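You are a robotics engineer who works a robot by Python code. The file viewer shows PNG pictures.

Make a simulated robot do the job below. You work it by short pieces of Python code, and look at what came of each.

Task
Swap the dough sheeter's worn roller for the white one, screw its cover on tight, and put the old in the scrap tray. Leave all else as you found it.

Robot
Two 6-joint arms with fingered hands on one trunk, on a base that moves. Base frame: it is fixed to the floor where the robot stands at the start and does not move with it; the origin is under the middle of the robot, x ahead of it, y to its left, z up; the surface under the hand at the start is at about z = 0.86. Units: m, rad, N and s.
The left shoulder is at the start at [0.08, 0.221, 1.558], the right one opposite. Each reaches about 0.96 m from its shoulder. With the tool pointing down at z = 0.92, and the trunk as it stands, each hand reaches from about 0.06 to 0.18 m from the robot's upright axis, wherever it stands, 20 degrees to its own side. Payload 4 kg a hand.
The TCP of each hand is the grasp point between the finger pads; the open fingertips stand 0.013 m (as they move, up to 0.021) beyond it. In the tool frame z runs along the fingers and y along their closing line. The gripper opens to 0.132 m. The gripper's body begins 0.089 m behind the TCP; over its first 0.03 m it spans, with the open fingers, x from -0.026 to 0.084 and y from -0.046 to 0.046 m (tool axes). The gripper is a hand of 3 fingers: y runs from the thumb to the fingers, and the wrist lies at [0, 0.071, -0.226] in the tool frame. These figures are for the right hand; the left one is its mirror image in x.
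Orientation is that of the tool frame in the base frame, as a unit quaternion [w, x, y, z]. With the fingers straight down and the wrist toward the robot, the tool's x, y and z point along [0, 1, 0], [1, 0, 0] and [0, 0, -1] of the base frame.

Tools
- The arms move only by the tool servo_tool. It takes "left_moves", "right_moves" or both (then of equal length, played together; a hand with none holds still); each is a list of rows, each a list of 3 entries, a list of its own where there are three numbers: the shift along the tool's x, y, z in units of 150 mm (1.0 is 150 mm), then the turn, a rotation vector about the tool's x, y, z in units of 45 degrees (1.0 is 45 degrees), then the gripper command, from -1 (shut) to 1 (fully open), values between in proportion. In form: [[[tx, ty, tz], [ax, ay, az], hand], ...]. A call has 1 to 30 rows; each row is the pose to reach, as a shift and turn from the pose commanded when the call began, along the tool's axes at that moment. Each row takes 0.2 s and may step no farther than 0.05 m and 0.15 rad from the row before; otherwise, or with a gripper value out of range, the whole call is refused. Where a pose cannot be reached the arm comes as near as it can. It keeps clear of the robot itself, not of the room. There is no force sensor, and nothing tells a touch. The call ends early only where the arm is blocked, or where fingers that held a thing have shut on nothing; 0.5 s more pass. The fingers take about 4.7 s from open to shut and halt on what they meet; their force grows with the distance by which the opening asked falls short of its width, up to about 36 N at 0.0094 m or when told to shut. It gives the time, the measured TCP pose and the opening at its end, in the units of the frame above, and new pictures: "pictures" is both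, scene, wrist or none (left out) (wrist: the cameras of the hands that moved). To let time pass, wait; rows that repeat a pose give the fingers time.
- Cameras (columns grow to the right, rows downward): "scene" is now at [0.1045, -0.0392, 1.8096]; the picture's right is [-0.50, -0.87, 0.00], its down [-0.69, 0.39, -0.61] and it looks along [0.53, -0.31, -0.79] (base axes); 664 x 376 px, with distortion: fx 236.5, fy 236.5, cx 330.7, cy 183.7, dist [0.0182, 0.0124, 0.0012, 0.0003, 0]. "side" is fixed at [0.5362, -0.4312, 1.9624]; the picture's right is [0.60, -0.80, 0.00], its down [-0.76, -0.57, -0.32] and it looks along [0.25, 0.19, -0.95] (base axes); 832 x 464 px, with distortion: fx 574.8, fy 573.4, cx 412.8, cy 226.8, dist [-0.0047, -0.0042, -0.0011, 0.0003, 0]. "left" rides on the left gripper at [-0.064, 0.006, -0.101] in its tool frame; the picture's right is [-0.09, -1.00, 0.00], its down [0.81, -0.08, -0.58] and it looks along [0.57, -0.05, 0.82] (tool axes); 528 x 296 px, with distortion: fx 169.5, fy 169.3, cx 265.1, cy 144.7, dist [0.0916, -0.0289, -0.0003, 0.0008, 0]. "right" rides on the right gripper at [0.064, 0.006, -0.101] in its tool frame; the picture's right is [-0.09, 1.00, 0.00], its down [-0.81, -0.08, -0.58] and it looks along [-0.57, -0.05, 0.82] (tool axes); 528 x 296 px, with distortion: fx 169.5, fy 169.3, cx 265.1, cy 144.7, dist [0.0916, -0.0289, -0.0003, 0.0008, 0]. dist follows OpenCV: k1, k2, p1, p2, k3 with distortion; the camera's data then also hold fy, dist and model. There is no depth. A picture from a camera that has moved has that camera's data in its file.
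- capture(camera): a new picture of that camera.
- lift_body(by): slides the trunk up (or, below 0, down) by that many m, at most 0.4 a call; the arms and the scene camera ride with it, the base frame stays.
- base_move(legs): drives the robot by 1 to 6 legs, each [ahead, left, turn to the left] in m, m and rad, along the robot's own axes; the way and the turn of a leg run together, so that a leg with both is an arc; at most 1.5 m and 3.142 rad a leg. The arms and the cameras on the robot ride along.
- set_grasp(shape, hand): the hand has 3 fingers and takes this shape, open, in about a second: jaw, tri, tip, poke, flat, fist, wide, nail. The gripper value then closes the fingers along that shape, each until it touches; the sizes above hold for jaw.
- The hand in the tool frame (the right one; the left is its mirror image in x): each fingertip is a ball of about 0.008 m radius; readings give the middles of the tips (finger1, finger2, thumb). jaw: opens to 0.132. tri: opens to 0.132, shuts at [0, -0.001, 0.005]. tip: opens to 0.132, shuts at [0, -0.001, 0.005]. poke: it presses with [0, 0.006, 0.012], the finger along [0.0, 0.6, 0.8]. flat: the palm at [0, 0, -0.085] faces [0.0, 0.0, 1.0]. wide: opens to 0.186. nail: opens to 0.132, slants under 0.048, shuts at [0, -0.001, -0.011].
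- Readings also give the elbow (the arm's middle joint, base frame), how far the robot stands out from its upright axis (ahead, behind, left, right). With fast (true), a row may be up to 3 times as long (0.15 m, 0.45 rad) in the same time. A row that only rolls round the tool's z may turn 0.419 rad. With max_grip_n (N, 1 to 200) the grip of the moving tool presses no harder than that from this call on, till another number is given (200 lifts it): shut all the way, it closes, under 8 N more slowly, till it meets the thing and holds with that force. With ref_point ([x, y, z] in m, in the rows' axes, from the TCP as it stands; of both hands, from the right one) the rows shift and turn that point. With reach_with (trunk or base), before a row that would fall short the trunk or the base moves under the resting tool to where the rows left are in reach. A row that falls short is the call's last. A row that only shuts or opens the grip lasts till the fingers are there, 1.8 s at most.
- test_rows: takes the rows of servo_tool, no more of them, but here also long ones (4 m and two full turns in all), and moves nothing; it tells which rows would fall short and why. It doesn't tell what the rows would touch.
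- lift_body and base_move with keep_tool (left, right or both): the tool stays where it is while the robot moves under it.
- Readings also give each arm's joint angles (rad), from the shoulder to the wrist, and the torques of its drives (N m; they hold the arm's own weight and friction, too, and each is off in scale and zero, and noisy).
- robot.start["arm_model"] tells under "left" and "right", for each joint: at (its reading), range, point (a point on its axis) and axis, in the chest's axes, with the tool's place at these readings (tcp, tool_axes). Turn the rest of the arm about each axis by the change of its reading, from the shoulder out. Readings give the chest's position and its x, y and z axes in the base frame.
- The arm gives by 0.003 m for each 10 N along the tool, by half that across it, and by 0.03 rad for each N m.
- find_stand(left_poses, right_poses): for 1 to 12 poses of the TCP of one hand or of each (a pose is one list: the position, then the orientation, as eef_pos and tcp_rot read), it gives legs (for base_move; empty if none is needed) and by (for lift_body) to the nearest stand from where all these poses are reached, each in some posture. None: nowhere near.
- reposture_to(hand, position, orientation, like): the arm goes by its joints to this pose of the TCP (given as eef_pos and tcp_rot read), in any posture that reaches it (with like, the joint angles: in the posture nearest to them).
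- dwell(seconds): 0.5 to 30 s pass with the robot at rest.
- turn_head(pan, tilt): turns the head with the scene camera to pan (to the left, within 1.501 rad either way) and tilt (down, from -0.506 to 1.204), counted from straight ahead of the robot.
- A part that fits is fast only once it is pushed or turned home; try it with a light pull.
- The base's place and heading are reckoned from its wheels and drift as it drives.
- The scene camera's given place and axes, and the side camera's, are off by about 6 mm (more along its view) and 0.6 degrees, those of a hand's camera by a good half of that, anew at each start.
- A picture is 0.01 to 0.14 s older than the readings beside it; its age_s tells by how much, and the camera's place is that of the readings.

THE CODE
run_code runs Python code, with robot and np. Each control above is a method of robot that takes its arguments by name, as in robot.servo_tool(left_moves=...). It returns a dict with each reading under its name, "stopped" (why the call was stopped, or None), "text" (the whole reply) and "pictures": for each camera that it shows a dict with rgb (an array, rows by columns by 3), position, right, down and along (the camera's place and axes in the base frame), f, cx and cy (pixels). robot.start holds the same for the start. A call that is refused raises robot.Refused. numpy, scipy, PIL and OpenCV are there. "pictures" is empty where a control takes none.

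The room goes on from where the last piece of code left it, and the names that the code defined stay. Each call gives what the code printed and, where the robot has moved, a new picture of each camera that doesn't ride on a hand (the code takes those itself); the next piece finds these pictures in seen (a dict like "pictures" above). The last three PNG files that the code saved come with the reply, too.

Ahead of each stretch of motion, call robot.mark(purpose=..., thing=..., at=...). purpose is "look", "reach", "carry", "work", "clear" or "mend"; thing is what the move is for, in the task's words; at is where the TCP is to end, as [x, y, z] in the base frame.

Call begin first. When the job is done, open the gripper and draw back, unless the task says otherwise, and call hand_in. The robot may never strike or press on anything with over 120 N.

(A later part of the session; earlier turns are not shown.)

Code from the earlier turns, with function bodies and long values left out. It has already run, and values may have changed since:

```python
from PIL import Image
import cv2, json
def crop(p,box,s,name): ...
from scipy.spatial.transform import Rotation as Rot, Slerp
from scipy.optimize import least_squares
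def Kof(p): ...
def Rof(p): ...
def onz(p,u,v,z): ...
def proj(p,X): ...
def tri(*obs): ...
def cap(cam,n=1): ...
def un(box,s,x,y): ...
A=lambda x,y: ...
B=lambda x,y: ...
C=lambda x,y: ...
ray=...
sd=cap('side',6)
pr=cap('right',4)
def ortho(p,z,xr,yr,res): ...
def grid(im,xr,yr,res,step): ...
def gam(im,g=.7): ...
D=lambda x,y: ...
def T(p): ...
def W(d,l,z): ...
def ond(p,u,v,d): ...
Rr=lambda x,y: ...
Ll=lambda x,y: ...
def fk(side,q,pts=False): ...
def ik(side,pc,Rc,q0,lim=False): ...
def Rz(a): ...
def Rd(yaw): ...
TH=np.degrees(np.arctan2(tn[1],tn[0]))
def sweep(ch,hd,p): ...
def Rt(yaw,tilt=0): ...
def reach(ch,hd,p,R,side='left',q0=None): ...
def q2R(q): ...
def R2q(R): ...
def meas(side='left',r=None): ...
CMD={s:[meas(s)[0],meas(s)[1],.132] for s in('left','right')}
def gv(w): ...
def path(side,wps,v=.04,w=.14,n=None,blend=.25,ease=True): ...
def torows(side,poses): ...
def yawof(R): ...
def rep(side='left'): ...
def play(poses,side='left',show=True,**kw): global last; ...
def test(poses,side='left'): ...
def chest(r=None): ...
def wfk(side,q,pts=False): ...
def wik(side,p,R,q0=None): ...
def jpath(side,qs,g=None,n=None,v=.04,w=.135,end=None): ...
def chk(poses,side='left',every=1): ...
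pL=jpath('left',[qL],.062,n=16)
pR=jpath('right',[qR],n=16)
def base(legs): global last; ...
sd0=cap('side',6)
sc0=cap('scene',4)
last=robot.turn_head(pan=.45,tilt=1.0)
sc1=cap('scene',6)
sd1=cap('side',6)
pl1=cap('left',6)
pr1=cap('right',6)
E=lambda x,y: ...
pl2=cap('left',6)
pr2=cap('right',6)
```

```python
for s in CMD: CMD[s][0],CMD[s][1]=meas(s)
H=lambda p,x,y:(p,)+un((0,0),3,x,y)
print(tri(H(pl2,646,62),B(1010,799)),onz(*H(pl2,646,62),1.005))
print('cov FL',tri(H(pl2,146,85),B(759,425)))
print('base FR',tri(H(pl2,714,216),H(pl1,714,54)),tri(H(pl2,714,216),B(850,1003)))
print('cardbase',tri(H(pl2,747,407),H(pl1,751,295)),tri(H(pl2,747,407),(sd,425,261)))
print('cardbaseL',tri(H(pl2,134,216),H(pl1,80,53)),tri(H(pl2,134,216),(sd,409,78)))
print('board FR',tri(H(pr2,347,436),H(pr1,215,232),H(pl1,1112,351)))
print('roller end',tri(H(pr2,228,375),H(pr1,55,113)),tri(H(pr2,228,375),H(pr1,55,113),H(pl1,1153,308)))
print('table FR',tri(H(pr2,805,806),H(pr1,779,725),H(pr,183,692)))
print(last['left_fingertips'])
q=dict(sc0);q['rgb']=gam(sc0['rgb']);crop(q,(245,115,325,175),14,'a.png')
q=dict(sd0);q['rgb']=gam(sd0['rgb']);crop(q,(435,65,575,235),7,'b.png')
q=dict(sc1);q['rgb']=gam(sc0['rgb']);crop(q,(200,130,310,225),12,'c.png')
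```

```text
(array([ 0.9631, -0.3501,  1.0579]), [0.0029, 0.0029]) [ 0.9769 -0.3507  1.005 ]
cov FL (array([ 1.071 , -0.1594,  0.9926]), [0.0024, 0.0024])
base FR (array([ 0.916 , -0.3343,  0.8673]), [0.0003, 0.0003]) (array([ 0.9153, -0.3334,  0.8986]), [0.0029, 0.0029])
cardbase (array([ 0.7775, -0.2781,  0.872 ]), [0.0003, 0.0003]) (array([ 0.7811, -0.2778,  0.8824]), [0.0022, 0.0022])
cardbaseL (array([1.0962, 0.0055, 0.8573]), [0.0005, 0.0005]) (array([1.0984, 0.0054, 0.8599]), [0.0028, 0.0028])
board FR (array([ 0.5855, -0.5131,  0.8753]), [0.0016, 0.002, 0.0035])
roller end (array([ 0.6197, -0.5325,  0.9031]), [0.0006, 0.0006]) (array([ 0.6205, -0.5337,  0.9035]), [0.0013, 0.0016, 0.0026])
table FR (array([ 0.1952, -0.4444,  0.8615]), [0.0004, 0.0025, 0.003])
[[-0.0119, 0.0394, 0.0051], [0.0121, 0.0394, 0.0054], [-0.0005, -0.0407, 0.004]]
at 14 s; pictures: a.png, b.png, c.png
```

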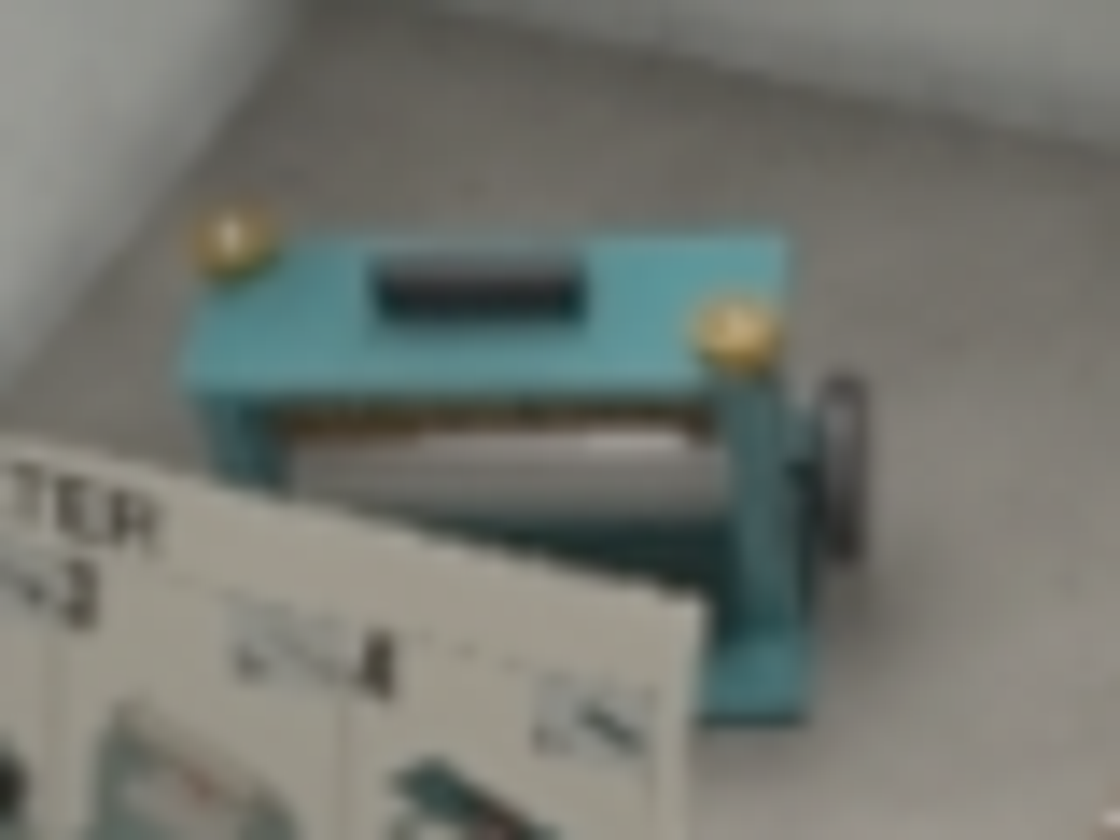

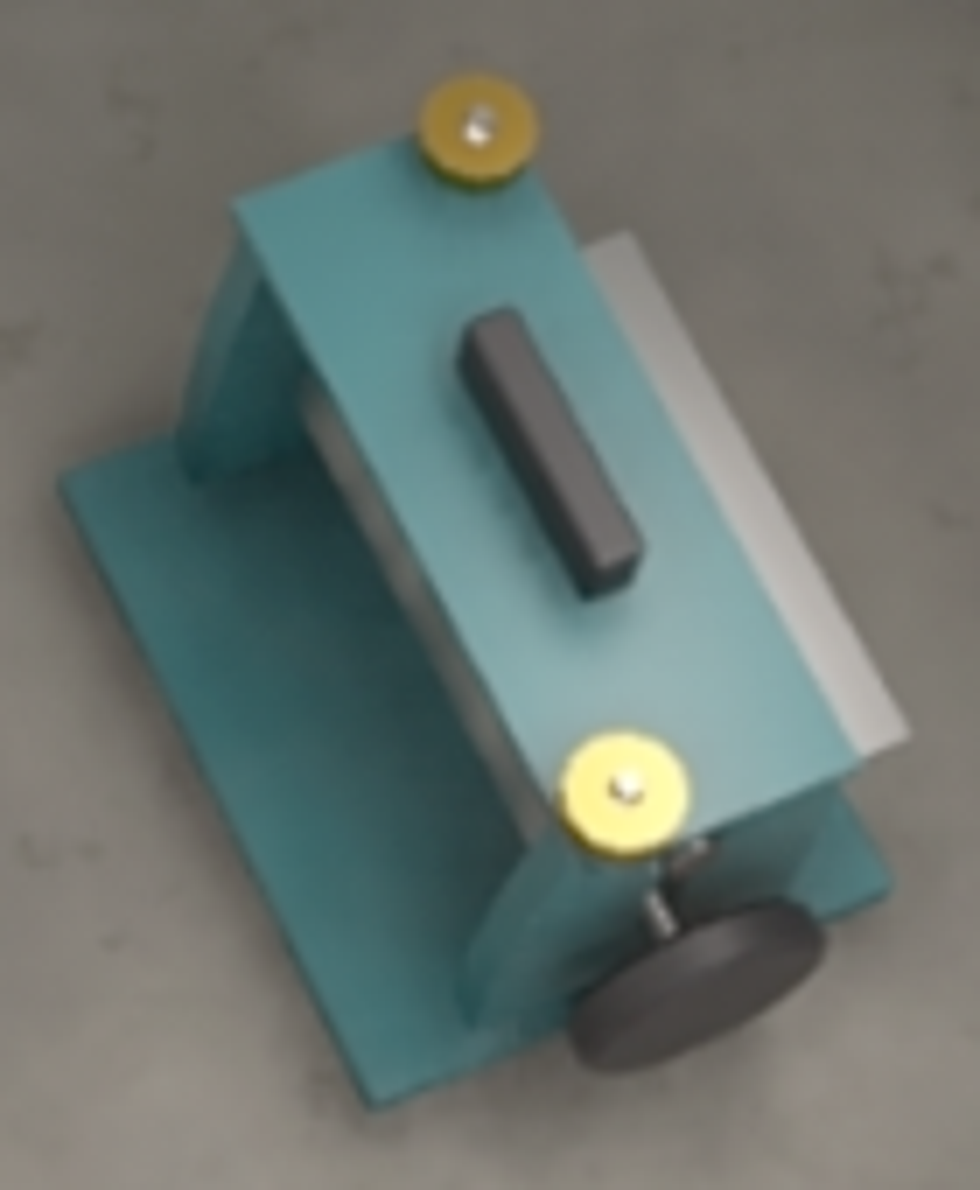

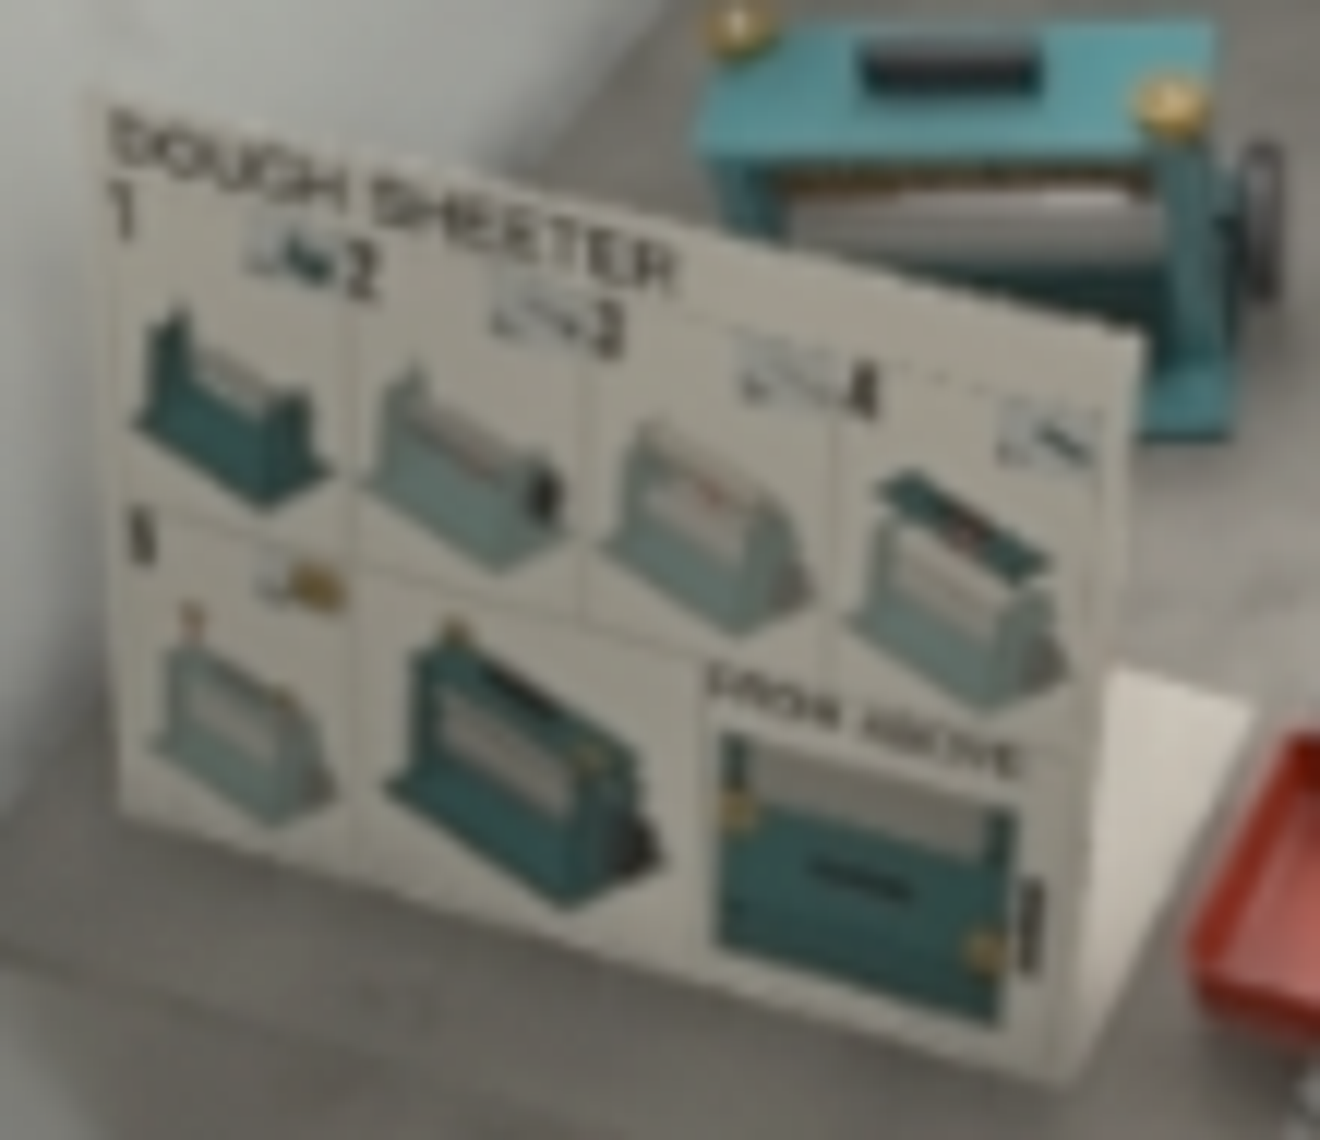

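```python
nR=np.array([.976,-.351,1.008]);nL=np.array([1.122,-.207,1.008])
def yrange(p,lo=-20,hi=200):
    c,Rc=chest();hd=np.degrees(np.arctan2(Rc[1,0],Rc[0,0]))
    ok=[y for y in range(lo,hi,2) if (lambda r:r[1]<1e-3 and r[2]>.03 and r[0][3]>.2 and r[0][6]>0)(reach(c,hd,p,Rd(y)))]
    return (min(ok),max(ok)) if ok else None
for dz in (-.005,.025,.05): print(dz,yrange(nR+[0,0,dz]),yrange(nL+[0,0,dz]),yrange((nL+nR)/2+[0,0,dz]))
ps=path('left',[(nR+[0,0,.055],Rd(56),.058)],v=.03,w=.08)
chk(ps);test(ps);
```

```text
-0.005 (32, 140) (44, 160) (34, 150)
0.025 (40, 138) (26, 158) (44, 150)
0.05 (46, 138) (6, 158) (52, 150)
0 tcp [0.373 0.424 1.162] wr [0.312 0.493 1.38 ] el [0.041 0.389 1.195] q [ 0.37  0.17  2.08  0.85 -1.98  1.86] mg 0.02 
1 tcp [0.385 0.438 1.144] wr [0.332 0.507 1.364] el [0.052 0.395 1.199] q [ 0.39  0.21  1.97  0.84 -1.97  1.82] mg 0.03 
2 tcp [0.398 0.451 1.126] wr [0.353 0.52  1.348] el [0.064 0.401 1.204] q [ 0.4   0.24  1.87  0.82 -1.96  1.78] mg 0.04 
3 tcp [0.411 0.465 1.108] wr [0.373 0.534 1.331] el [0.077 0.408 1.209] q [ 0.41  0.29  1.76  0.79 -1.95  1.74] mg 0.06 
4 tcp [0.424 0.479 1.09 ] wr [0.394 0.547 1.314] el [0.091 0.416 1.217] q [ 0.42  0.33  1.64  0.77 -1.93  1.69] mg 0.08 
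5 tcp [0.436 0.492 1.072] wr [0.414 0.561 1.297] el [0.107 0.424 1.225] q [ 0.43  0.38  1.51  0.74 -1.91  1.65] mg 0.10 
6 tcp [0.443 0.499 1.063] wr [0.425 0.568 1.289] el [0.115 0.429 1.231] q [ 0.43  0.41  1.44  0.73 -1.89  1.63] mg 0.12 
every row is in reach
left fingertips at the last pose, as now bent (base frame): [[1.008, -0.326, 1.059], [0.988, -0.312, 1.059], [0.954, -0.384, 1.06]]
at 14 s; pictures: scene, side
```

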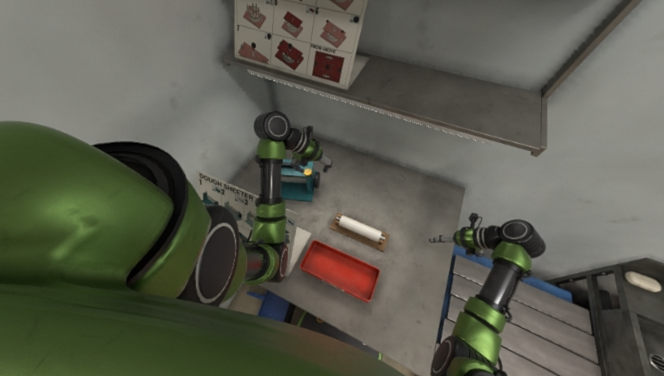

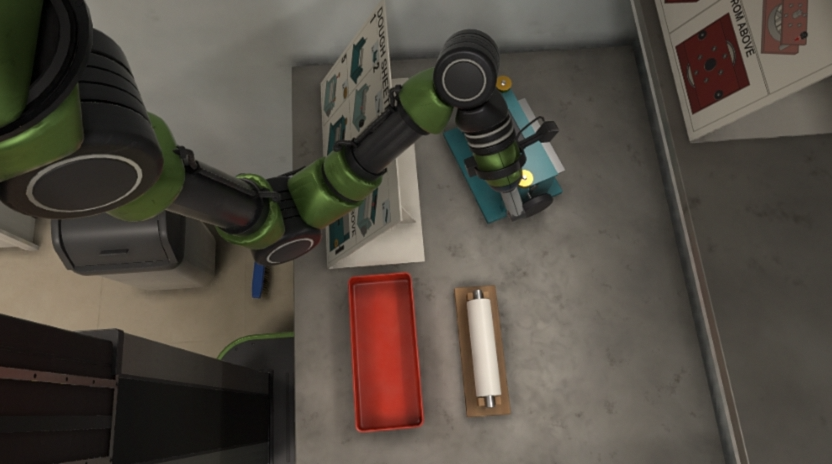

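```python
V={}
def look(name,n=6,side=True,box=(0,0,528,296),s=3):
    V[name]=cap('left',n);V[name]['cmd']=[np.array(CMD['left'][0]),np.array(CMD['left'][1])];V[name]['rd']=last
    q=dict(V[name]);q['rgb']=gam(q['rgb'],.8);crop(q,box,s,'h.png');return V[name]
robot.mark(purpose='reach',thing='right cover nut',at=[.976,-.351,1.008])
play(ps);look('h1');
```

```text
left t 16.1 stop None p [ 0.9758 -0.351   1.0628] yaw 55.9 err mm [-0.2  0.  -0.2] deg [-0.3   0.21 -0.08] w 0.0593 
   q [0.436, 0.401, 0.0, 1.459, 0.742, -1.901, 1.632] tq [-0.09, 10.85, 0.22, 8.45, 0.4, 0.0, -0.01] chest [0.3229, -0.1658, 1.5585]
at 16 s; pictures: scene, side, h.png
```

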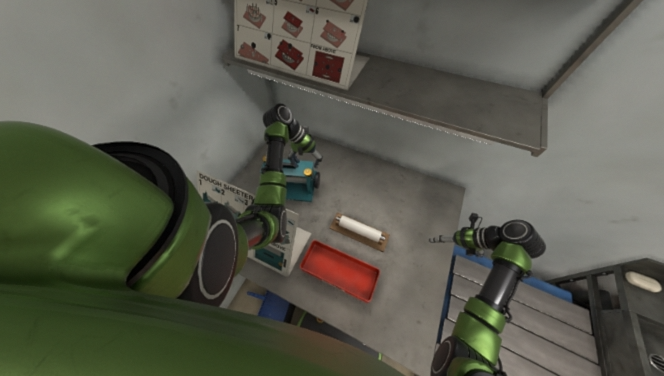

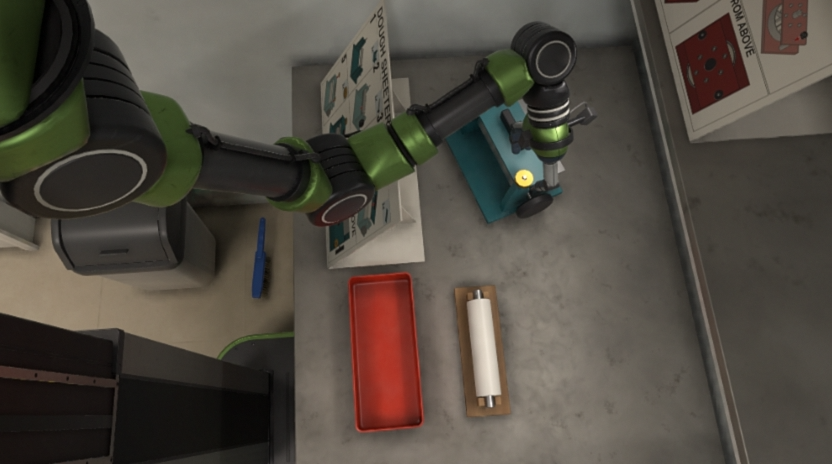

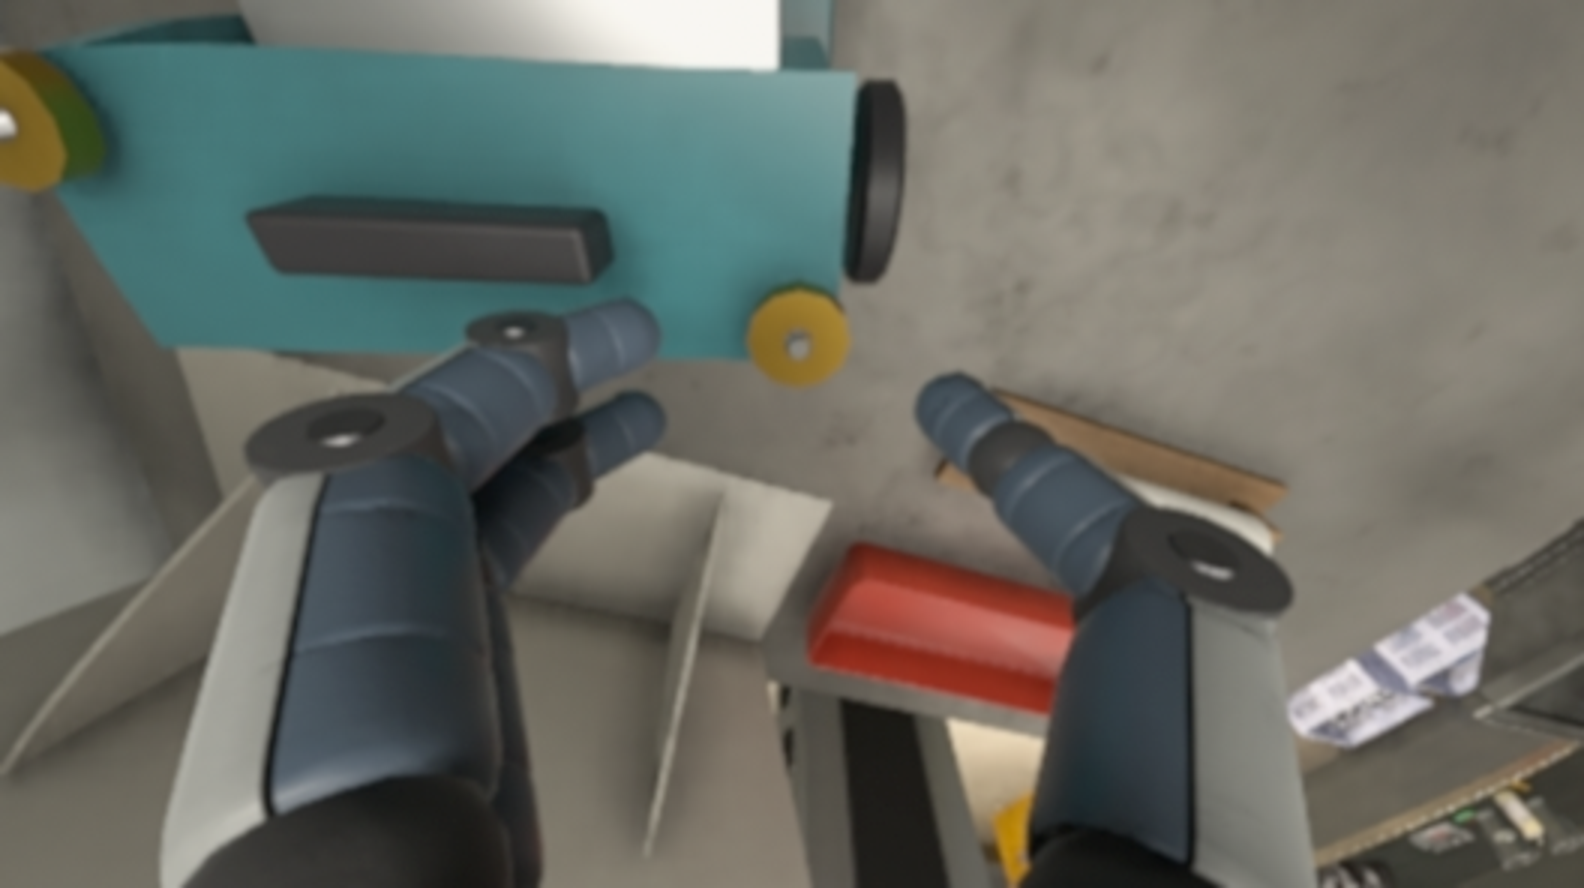

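```python
h1=V['h1']
print('stud',tri(H(pl2,646,62),H(h1,799,348)))
print('nut top',tri(H(pl2,646,61),H(h1,799,339)))
print('cov FL',tri(H(pl2,146,85),H(h1,162,346)))
print('cardbase',tri(H(pl2,747,407),H(h1,833,503)))
print('tray',tri(H(pl2,733,577),H(h1,809,661)))
p,R=meas()
print(last['left_fingertips'])
print((proj(h1,[p+R@np.array(t) for t in last['left_fingertips']])+.5)*3-.5)
print(R.T@(h1['position']-p),R.T@Rof(h1))
q=dict(h1);q['rgb']=gam(q['rgb'],.8);crop(q,(180,80,350,160),9,'a.png');crop(q,(0,0,110,80),12,'b.png')
```

```text
stud (array([ 0.9728, -0.3512,  1.0214]), [0.0002, 0.0002])
nut top (array([ 0.974 , -0.3515,  1.0176]), [0.0001, 0.0001])
cov FL (array([ 1.0623, -0.1678,  1.0037]), [0.0001, 0.0001])
cardbase (array([ 0.7753, -0.2766,  0.8645]), [0.0002, 0.0002])
tray (array([ 0.6528, -0.1888,  0.9056]), [0.0004, 0.0004])
[[-0.0119, 0.0379, 0.0045], [0.0118, 0.0375, 0.0054], [0.0005, -0.0392, 0.0044]]
[[631.7658 345.2828]
 [643.1227 430.0305]
 [953.8763 418.9971]]
[-0.0648  0.0062 -0.1012] [[-0.0956  0.8146  0.5721]
 [-0.9954 -0.0775 -0.0559]
 [-0.0012 -0.5749  0.8182]]
at 16 s; pictures: a.png, b.png
```

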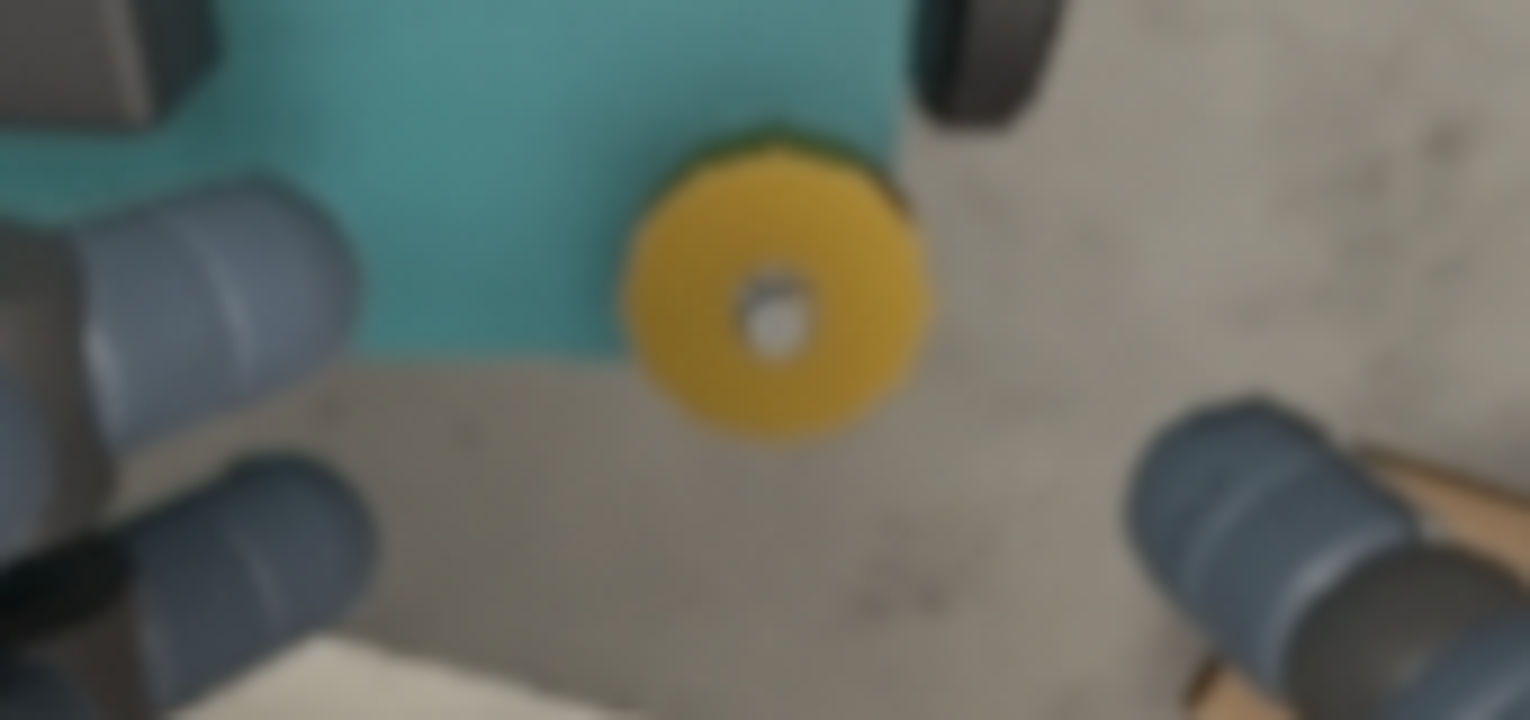

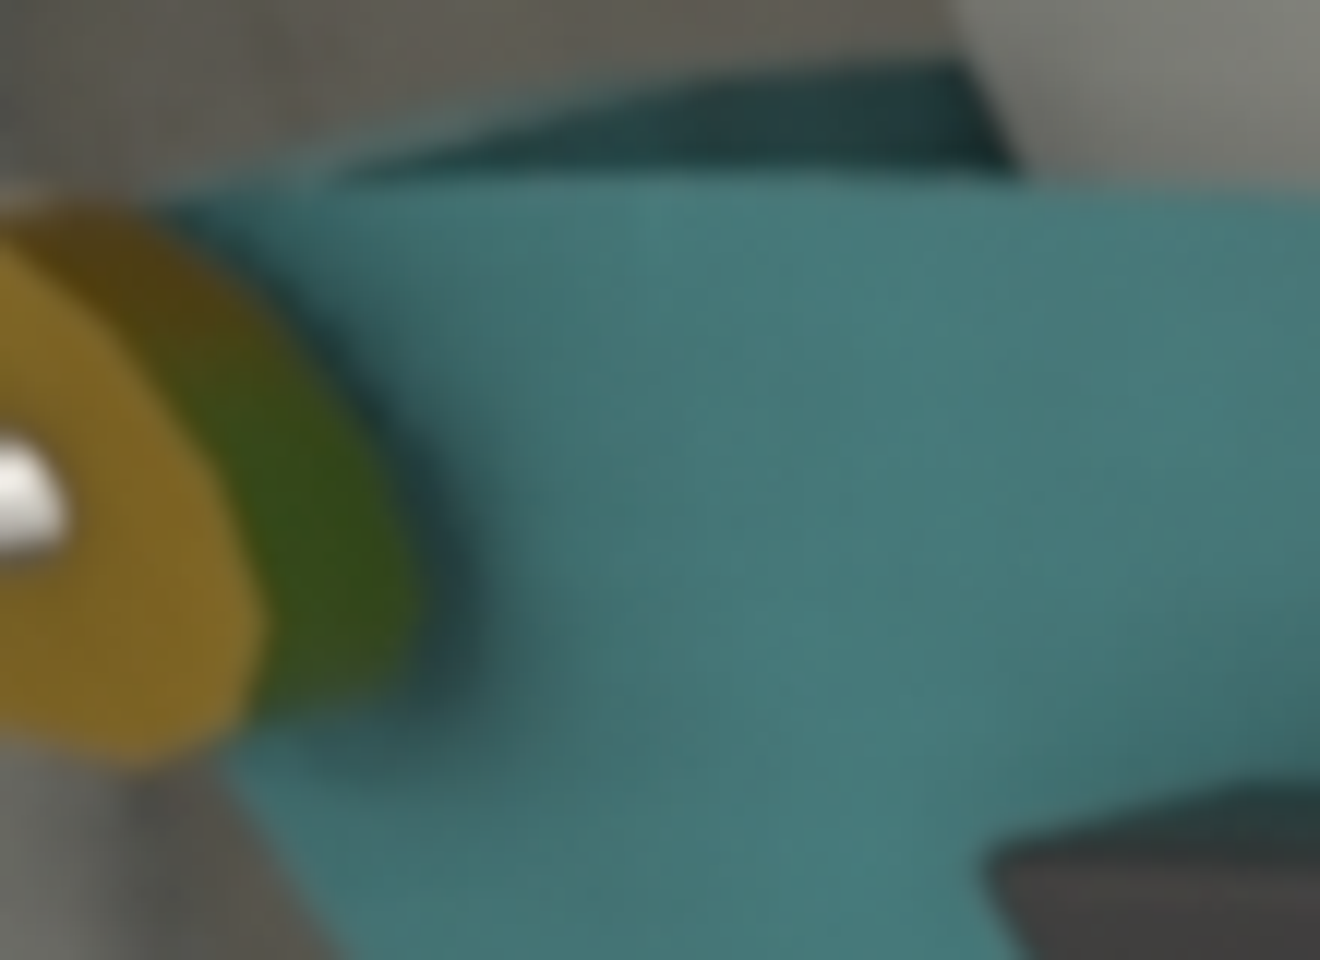

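```python
a9=lambda x,y:un((180,80),9,x,y); b12=lambda x,y:un((0,0),12,x,y)
TC0=np.array([-.0645,.0062,-.101]);RC0=(Rot.from_matrix(np.array([[-.0925,-.9957,0],[.8143,-.0757,-.5755],[.573,-.0533,.8178]]).T)).as_matrix()
DEL=np.zeros(6)
def toolof(p):
    R=Rof(p)@RC0.T;return np.array(p['position'])-R@TC0,R
def cal(p,d=None):
    d=DEL if d is None else d;t,R=toolof(p);q=dict(p);Rc=R@Rot.from_rotvec(d[3:]).as_matrix()@RC0
    q['position']=t+R@(TC0+d[:3]);q['right'],q['down'],q['along']=Rc.T;return q
def intool(p,d=None):
    d=DEL if d is None else d;q=dict(p);Rc=Rot.from_rotvec(d[3:]).as_matrix()@RC0
    q['position']=TC0+d[:3];q['right'],q['down'],q['along']=Rc.T;return q
tips=np.array([[-.012,.0378,.005],[.012,.0378,.005],[0,-.039,.004]]);tipuv=np.array([a9(255,283),a9(285,545),a9(1232,507)])
f=lambda d:np.r_[((proj(intool(h1,d),tips)-tipuv)/.6).ravel(),d[:3]/.003,d[3:]/.005]
DEL=least_squares(f,np.zeros(6)).x;print(DEL)
print(toolof(h1)[0],CMD['left'][0],np.degrees(Rot.from_matrix(toolof(h1)[1]@CMD['left'][1].T).as_rotvec()))
c1_,c2_=cal(h1),cal(pl2)
X,e=tri(H(c2_,646,61),(c1_,)+a9(776,298));print('nut top',X,e);zt=X[2]
print('dia',np.linalg.norm(onz(c1_,*a9(618,298),zt)-onz(c1_,*a9(935,298),zt)),np.linalg.norm(onz(c1_,*a9(776,148),zt)-onz(c1_,*a9(776,445),zt)))
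def zof(p,u,v,xy):
    o,d=ray(p,u,v);t=(np.array(xy[:2])-o[:2])@d[:2]/(d[:2]@d[:2]);return o+t*d
print('stud top',zof(c1_,*a9(775,327),X))
v=onz(c1_,*b12(268,618),zt);print('nutL bottom',v,zof(c1_,*b12(425,570),v))
v=onz(c1_,*b12(248,728),zt);print('nutL bottom',v,zof(c1_,*b12(405,685),v))
v=onz(c1_,*a9(776,148),zt);print('nutR bottom',v,zof(c1_,*a9(776,120),v))
pts=np.array([onz(c1_,*b12(*u),zt) for u in [(105,325),(212,472),(268,618),(248,728),(145,770)]]);print(pts)
cL=least_squares(lambda c:np.linalg.norm(pts[:,:2]-c,axis=1)-.0163,pts[:,:2].mean(0)+[.008,.008]).x;print('nutL',cL,(cL+X[:2])/2)
for z in (1.0,1.004,1.008): print(z,(onz(*H(c1_,162,346),z)+onz(*H(c1_,858,72),z))/2)
for z in (1.018,1.022,1.026): 
    hp=np.array([onz(*H(c1_,*u),z) for u in [(247,214),(577,229),(592,283),(277,272)]]);print(z,hp.mean(0),np.linalg.norm(hp[0]-hp[1]),np.linalg.norm(hp[1]-hp[2]),np.degrees(np.arctan2(*(hp[0]+hp[3]-hp[1]-hp[2])[1::-1])))
print('edge',np.degrees(np.arctan2(*(onz(*H(c1_,162,346),1.004)-onz(*H(c1_,745,359),1.004))[1::-1])),np.degrees(np.arctan2(*(onz(*H(c1_,150,43),1.004)-onz(*H(c1_,858,72),1.004))[1::-1])))
```

```text
[ 0.0018 -0.0019 -0.0004  0.0002  0.001  -0.0007]
[ 0.9759 -0.3515  1.0629] [ 0.976 -0.351  1.063] [-0.3774  0.2068  0.0948]
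nut top [ 0.9711 -0.3518  1.0176] [0.0, 0.0]
dia 0.03279892282241497 0.033109505324791066
stud top [ 0.9712 -0.3516  1.0244]
nutL bottom [ 1.097  -0.2192  1.0176] [ 1.0979 -0.2196  1.0069]
nutL bottom [ 1.0944 -0.2112  1.0176] [ 1.0948 -0.2114  1.0072]
nutR bottom [ 0.9849 -0.3592  1.0176] [ 0.9849 -0.3593  1.0094]
[[ 1.1111 -0.2269  1.0176]
 [ 1.103  -0.2248  1.0176]
 [ 1.097  -0.2192  1.0176]
 [ 1.0944 -0.2112  1.0176]
 [ 1.0967 -0.2024  1.0176]]
nutL [ 1.1108 -0.2105] [ 1.041  -0.2812]
1.0 [ 1.0407 -0.2794  1.    ]
1.004 [ 1.0404 -0.2819  1.004 ]
1.008 [ 1.0402 -0.2844  1.008 ]
1.018 [ 1.0411 -0.2759  1.018 ] 0.08127801884798776 0.014380572698099565 60.28932733907026
1.022 [ 1.0408 -0.2788  1.022 ] 0.07905624461371419 0.013987472738878225 60.28932733907035
1.026 [ 1.0405 -0.2817  1.026 ] 0.07683447037944059 0.013594372779656834 60.289327339070184
edge 60.38042615571981 60.20360773757723
at 16 s; pictures: none, as the robot has not moved
```

```python
nR=np.array([.9711,-.3518,1.018]);nL=np.array([1.1108,-.2105,1.018]);OFF=np.array([0,.001,0])
def at(n,yaw,dz=0,g=None): R=Rd(yaw);return (n-R@OFF+[0,0,dz],R,g)
ps=path('left',[at(nR,50,.022,.052),at(nR,45,0,.048)],v=.012,w=.06)
play(ps);h=look('h2',box=(150,70,380,200),s=7);print(last['left_fingertips']);print(toolof(h)[0])
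```

```text
left t 17.5 stop None p [ 0.9701 -0.3526  1.018 ] yaw 45.2 err mm [-0.3 -0.1  0. ] deg [0.09 0.21 0.18] w 0.0478 
   q [0.421, 0.417, 0.0, 1.306, 0.696, -1.913, 1.4] tq [-0.13, 11.44, 0.05, 8.49, 0.43, -0.1, -0.01] chest [0.3225, -0.1658, 1.5585]
[[-0.0125, 0.0315, 0.0052], [0.0115, 0.0322, 0.0046], [-0.0002, -0.033, 0.0057]]
[ 0.9706 -0.3529  1.017 ]
at 17 s; pictures: scene, side, h.png
```

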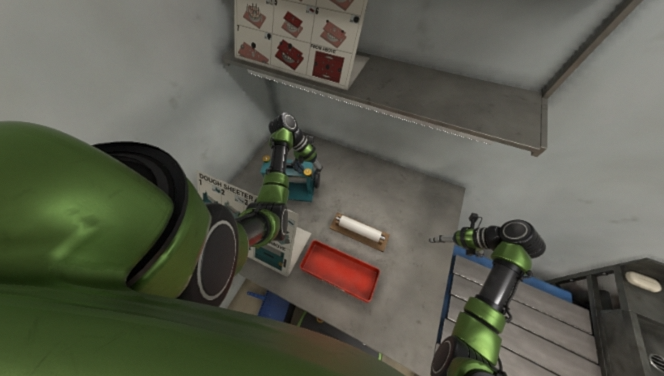

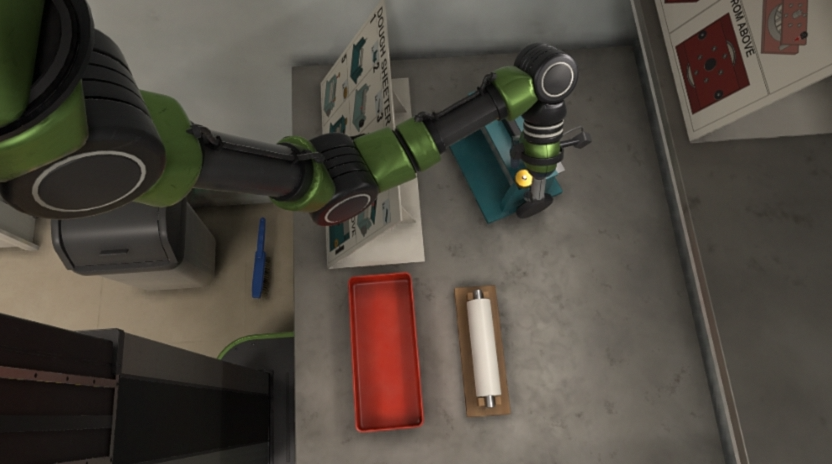

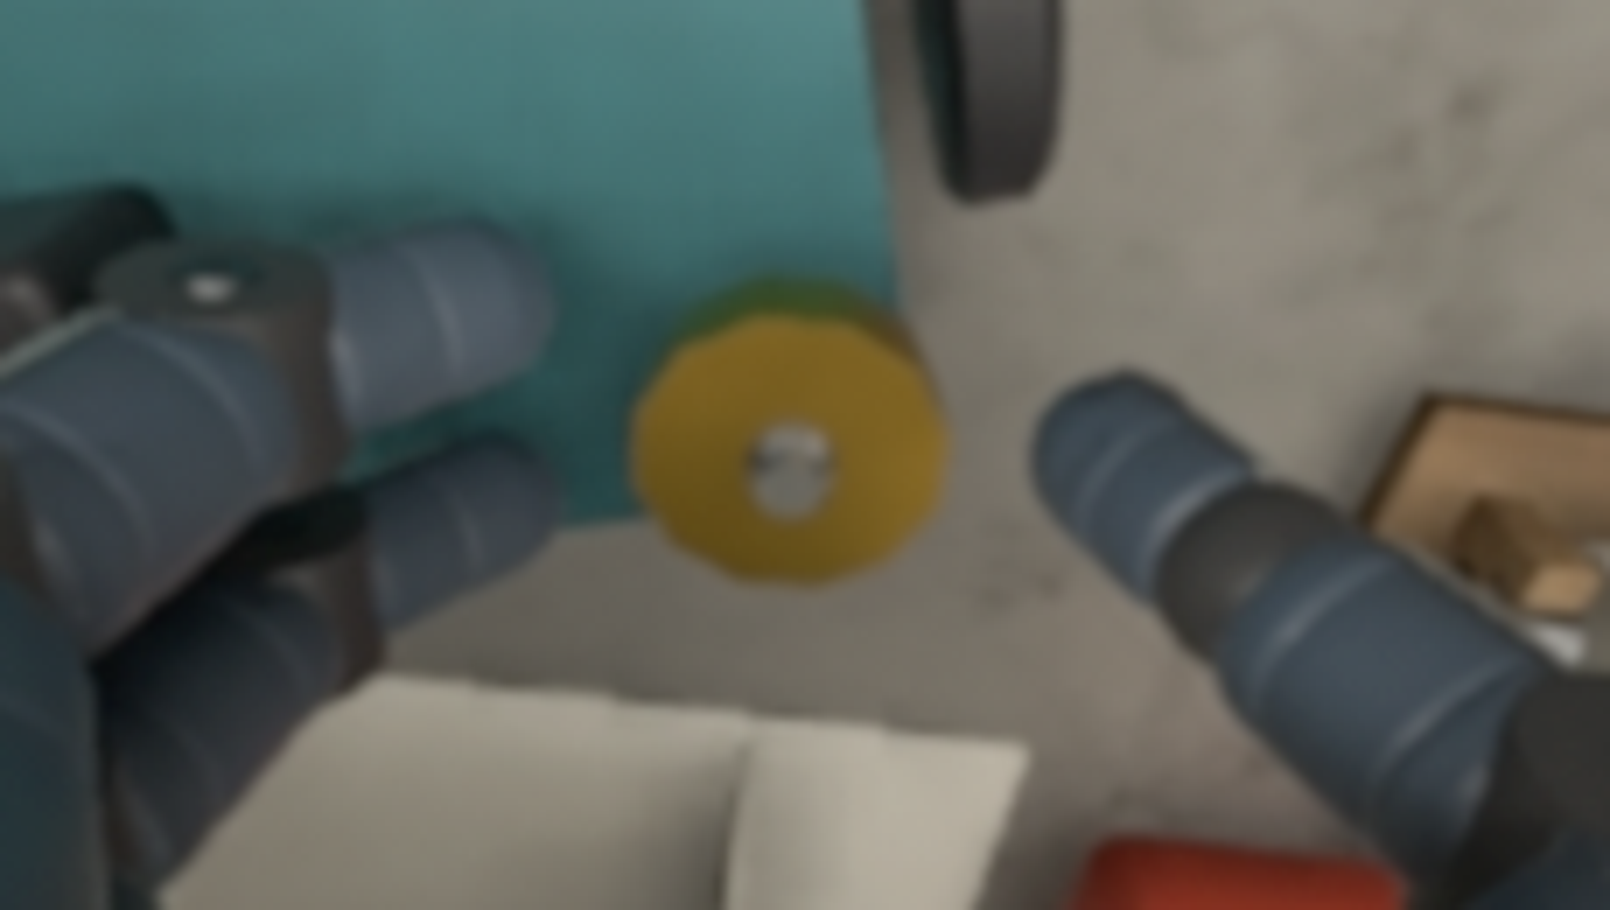

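```python
from scipy.ndimage import map_coordinates
def samp(im,uv): return np.stack([map_coordinates(im[...,k].astype(float),[uv[...,1],uv[...,0]],order=1,mode='nearest') for k in range(3)],-1)
def edgeoff(im,uv,nr,w=2.6):
    t=np.linspace(-w,w,27);S=samp(im,uv[:,None,:]+t[None,:,None]*nr[:,None,:])
    a=S[:,:3].mean(1);b=S[:,-3:].mean(1);d=b-a;c=np.linalg.norm(d,axis=1)
    f=np.clip(((S-a[:,None])*d[:,None]).sum(-1)/(c[:,None]**2+1e-6),0,1)
    return w-2*w*f.mean(1),c
def nutpts(c,r,ph,up=None):
    a=np.radians(ph+30*np.arange(13));Vv=np.c_[np.cos(a),np.sin(a),0*a]*r+c
    s=np.array([.2,.35,.5,.65,.8]);Pn=(Vv[:-1,None]*(1-s[None,:,None])+Vv[1:,None]*s[None,:,None]).reshape(-1,3)
    Tn=np.repeat(Vv[1:]-Vv[:-1],5,0);return Pn,Tn,Vv
def normals(p,Pn,Tn):
    uv=proj(p,Pn);t=proj(p,Pn+Tn*.02)-uv;t/=np.linalg.norm(t,axis=1)[:,None];return uv,np.c_[t[:,1],-t[:,0]]
RN=.0165
def fitnut(p,c0,fixz=False,r=None,ph0=None):
    best=None;r=r or RN
    for ph in ([0,7.5,15,22.5] if ph0 is None else [ph0]):
        x=np.r_[c0[:2],r if fixz else c0[2],ph]
        mk=(lambda x:nutpts(np.r_[x[:2],c0[2]],x[2],x[3])) if fixz else (lambda x:nutpts(x[:3],r,x[3]))
        for it in range(9):
            Pn,Tn,_=mk(x);uv,nr=normals(p,Pn,Tn);o,c=edgeoff(p['rgb'],uv,nr,4.5 if it<3 else 2.4);tg=uv+o[:,None]*nr;wt=np.clip(c/40,0,1)
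            s=least_squares(lambda x:((proj(p,mk(x)[0])-tg)*nr).sum(1)*wt,x,x_scale=[1e-3,1e-3,1e-3,5],loss='soft_l1',f_scale=.2);x=s.x
        if best is None or s.cost<best[1]: best=(x,s.cost)
    x=best[0].copy();x[3]%=30;return x,round(best[1],2)
def overlay(p,lines,box,s,name,g=.8):
    im=np.array(Image.fromarray(gam(p['rgb'],g)).crop(box).resize((int((box[2]-box[0])*s),int((box[3]-box[1])*s)),Image.BICUBIC))
    for L in lines:
        uv=(proj(p,L)-np.array(box[:2])+.5)*s-.5
        if len(uv)==1: cv2.drawMarker(im,tuple(np.round(uv[0]).astype(int).tolist()),(255,0,0),0,12,1)
        else: cv2.polylines(im,[np.round(uv*8).astype(np.int32)],False,(255,0,0),1,cv2.LINE_AA,3)
    Image.fromarray(im).save(name)
c0=np.array([.9711,-.3518,1.0176])
for p_ in (pl2,h1,V['h2']): print(fitnut(cal(p_),c0,True),fitnut(cal(p_),c0))
ob=[]
for p_ in (pl2,h1,V['h2']):
    x,_=fitnut(cal(p_),c0);ob.append((cal(p_),)+tuple(proj(cal(p_),x[:3])[0]))
print(tri(*ob),tri(*ob[1:]))
xt,_=fitnut(intool(V['h2']),np.array([0,0,0.]));print('tool',xt)
overlay(cal(V['h2']),[nutpts(x[:3],RN,x[3])[2],nutpts(x[:3]-[0,0,.01],RN,x[3])[2]],(220,95,310,165),14,'a.png')
```

```text
(array([ 0.9707, -0.3513,  0.0165,  0.1045]), np.float64(0.34)) (array([ 0.9708, -0.3513,  1.017 ,  0.1044]), np.float64(0.34))
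(array([ 0.9705, -0.3513,  0.0162,  1.618 ]), np.float64(0.09)) (array([ 0.9693, -0.3507,  1.0147,  1.618 ]), np.float64(0.09))
(array([ 0.9707, -0.3524,  0.0161, 29.456 ]), np.float64(0.23)) (array([ 0.9696, -0.3515,  1.0154, 29.456 ]), np.float64(0.23))
(array([ 0.9705, -0.3516,  1.0172]), [0.0004, 0.0003, 0.0006]) (array([ 0.9684, -0.3503,  1.0128]), [0.0001, 0.0001])
tool [ 0.0018  0.0003  0.0017 15.5785]
at 17 s; pictures: a.png
```

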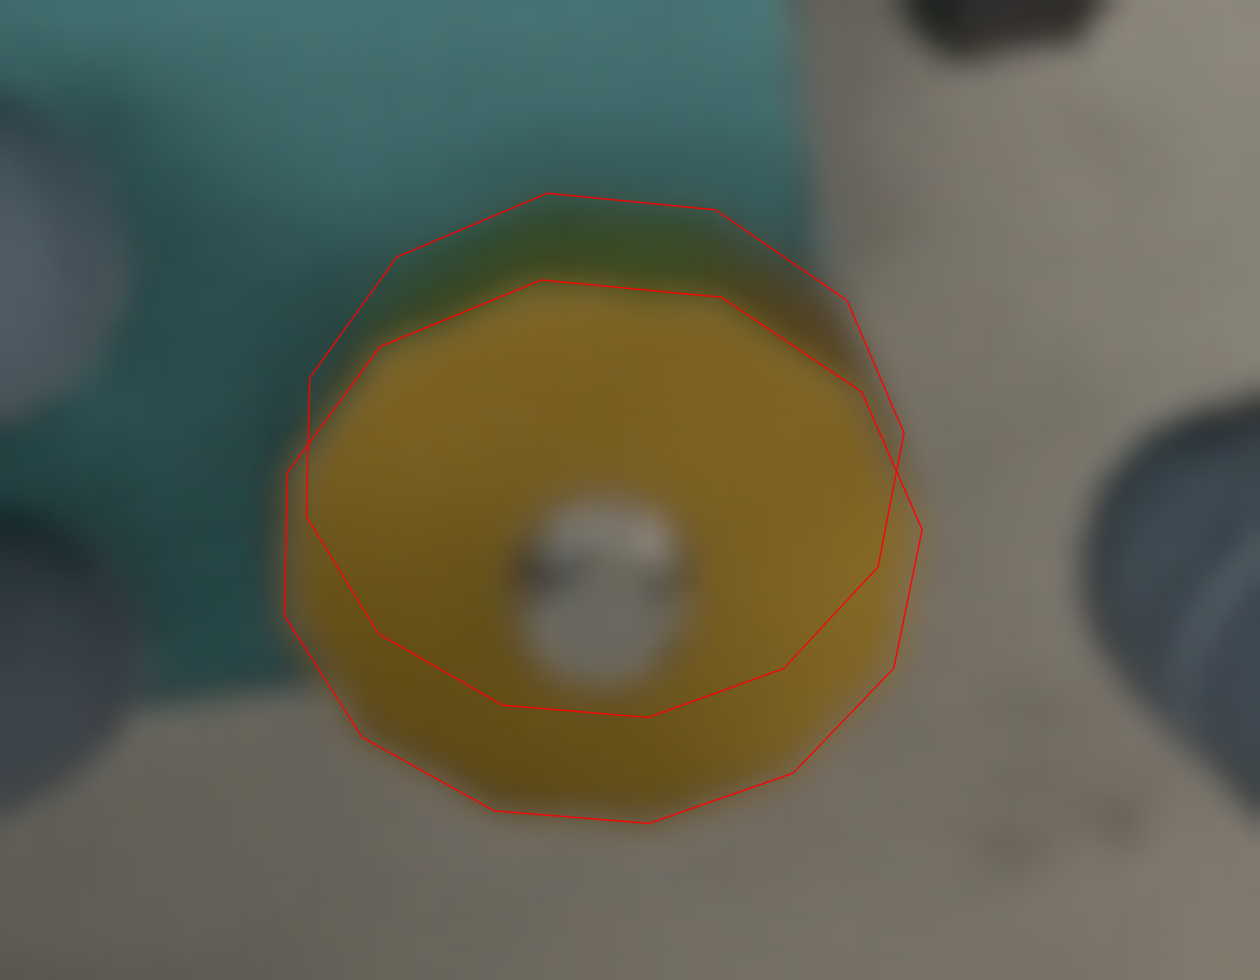

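```python
robot.mark(purpose='work',thing='right cover nut (unscrew)',at=list(map(float,nR)))
def grip(g,**kw): return play([(CMD['left'][0],CMD['left'][1],g)],**kw)
grip(0.0);print(last['left_fingertips'])
h=look('h3',box=(150,70,380,200),s=7);print(fitnut(intool(h),np.zeros(3)),toolof(h)[0])
```

```text
left t 19.3 stop None p [ 0.9701 -0.352   1.0168] yaw 45.2 err mm [-0.3  0.5 -1.2] deg [0.19 0.17 0.18] w 0.023 
   q [0.419, 0.415, 0.0, 1.306, 0.695, -1.911, 1.4] tq [0.66, 12.46, 0.14, 9.95, 0.26, -0.04, 0.03] chest [0.3224, -0.166, 1.5585]
[[-0.0117, 0.0179, 0.005], [0.0109, 0.0183, 0.0052], [0.0, -0.0189, 0.0034]]
(array([ 0.0021,  0.001 ,  0.0015, 14.2923]), np.float64(1.32)) [ 0.9697 -0.3529  1.0166]
at 20 s; pictures: scene, side, h.png
```

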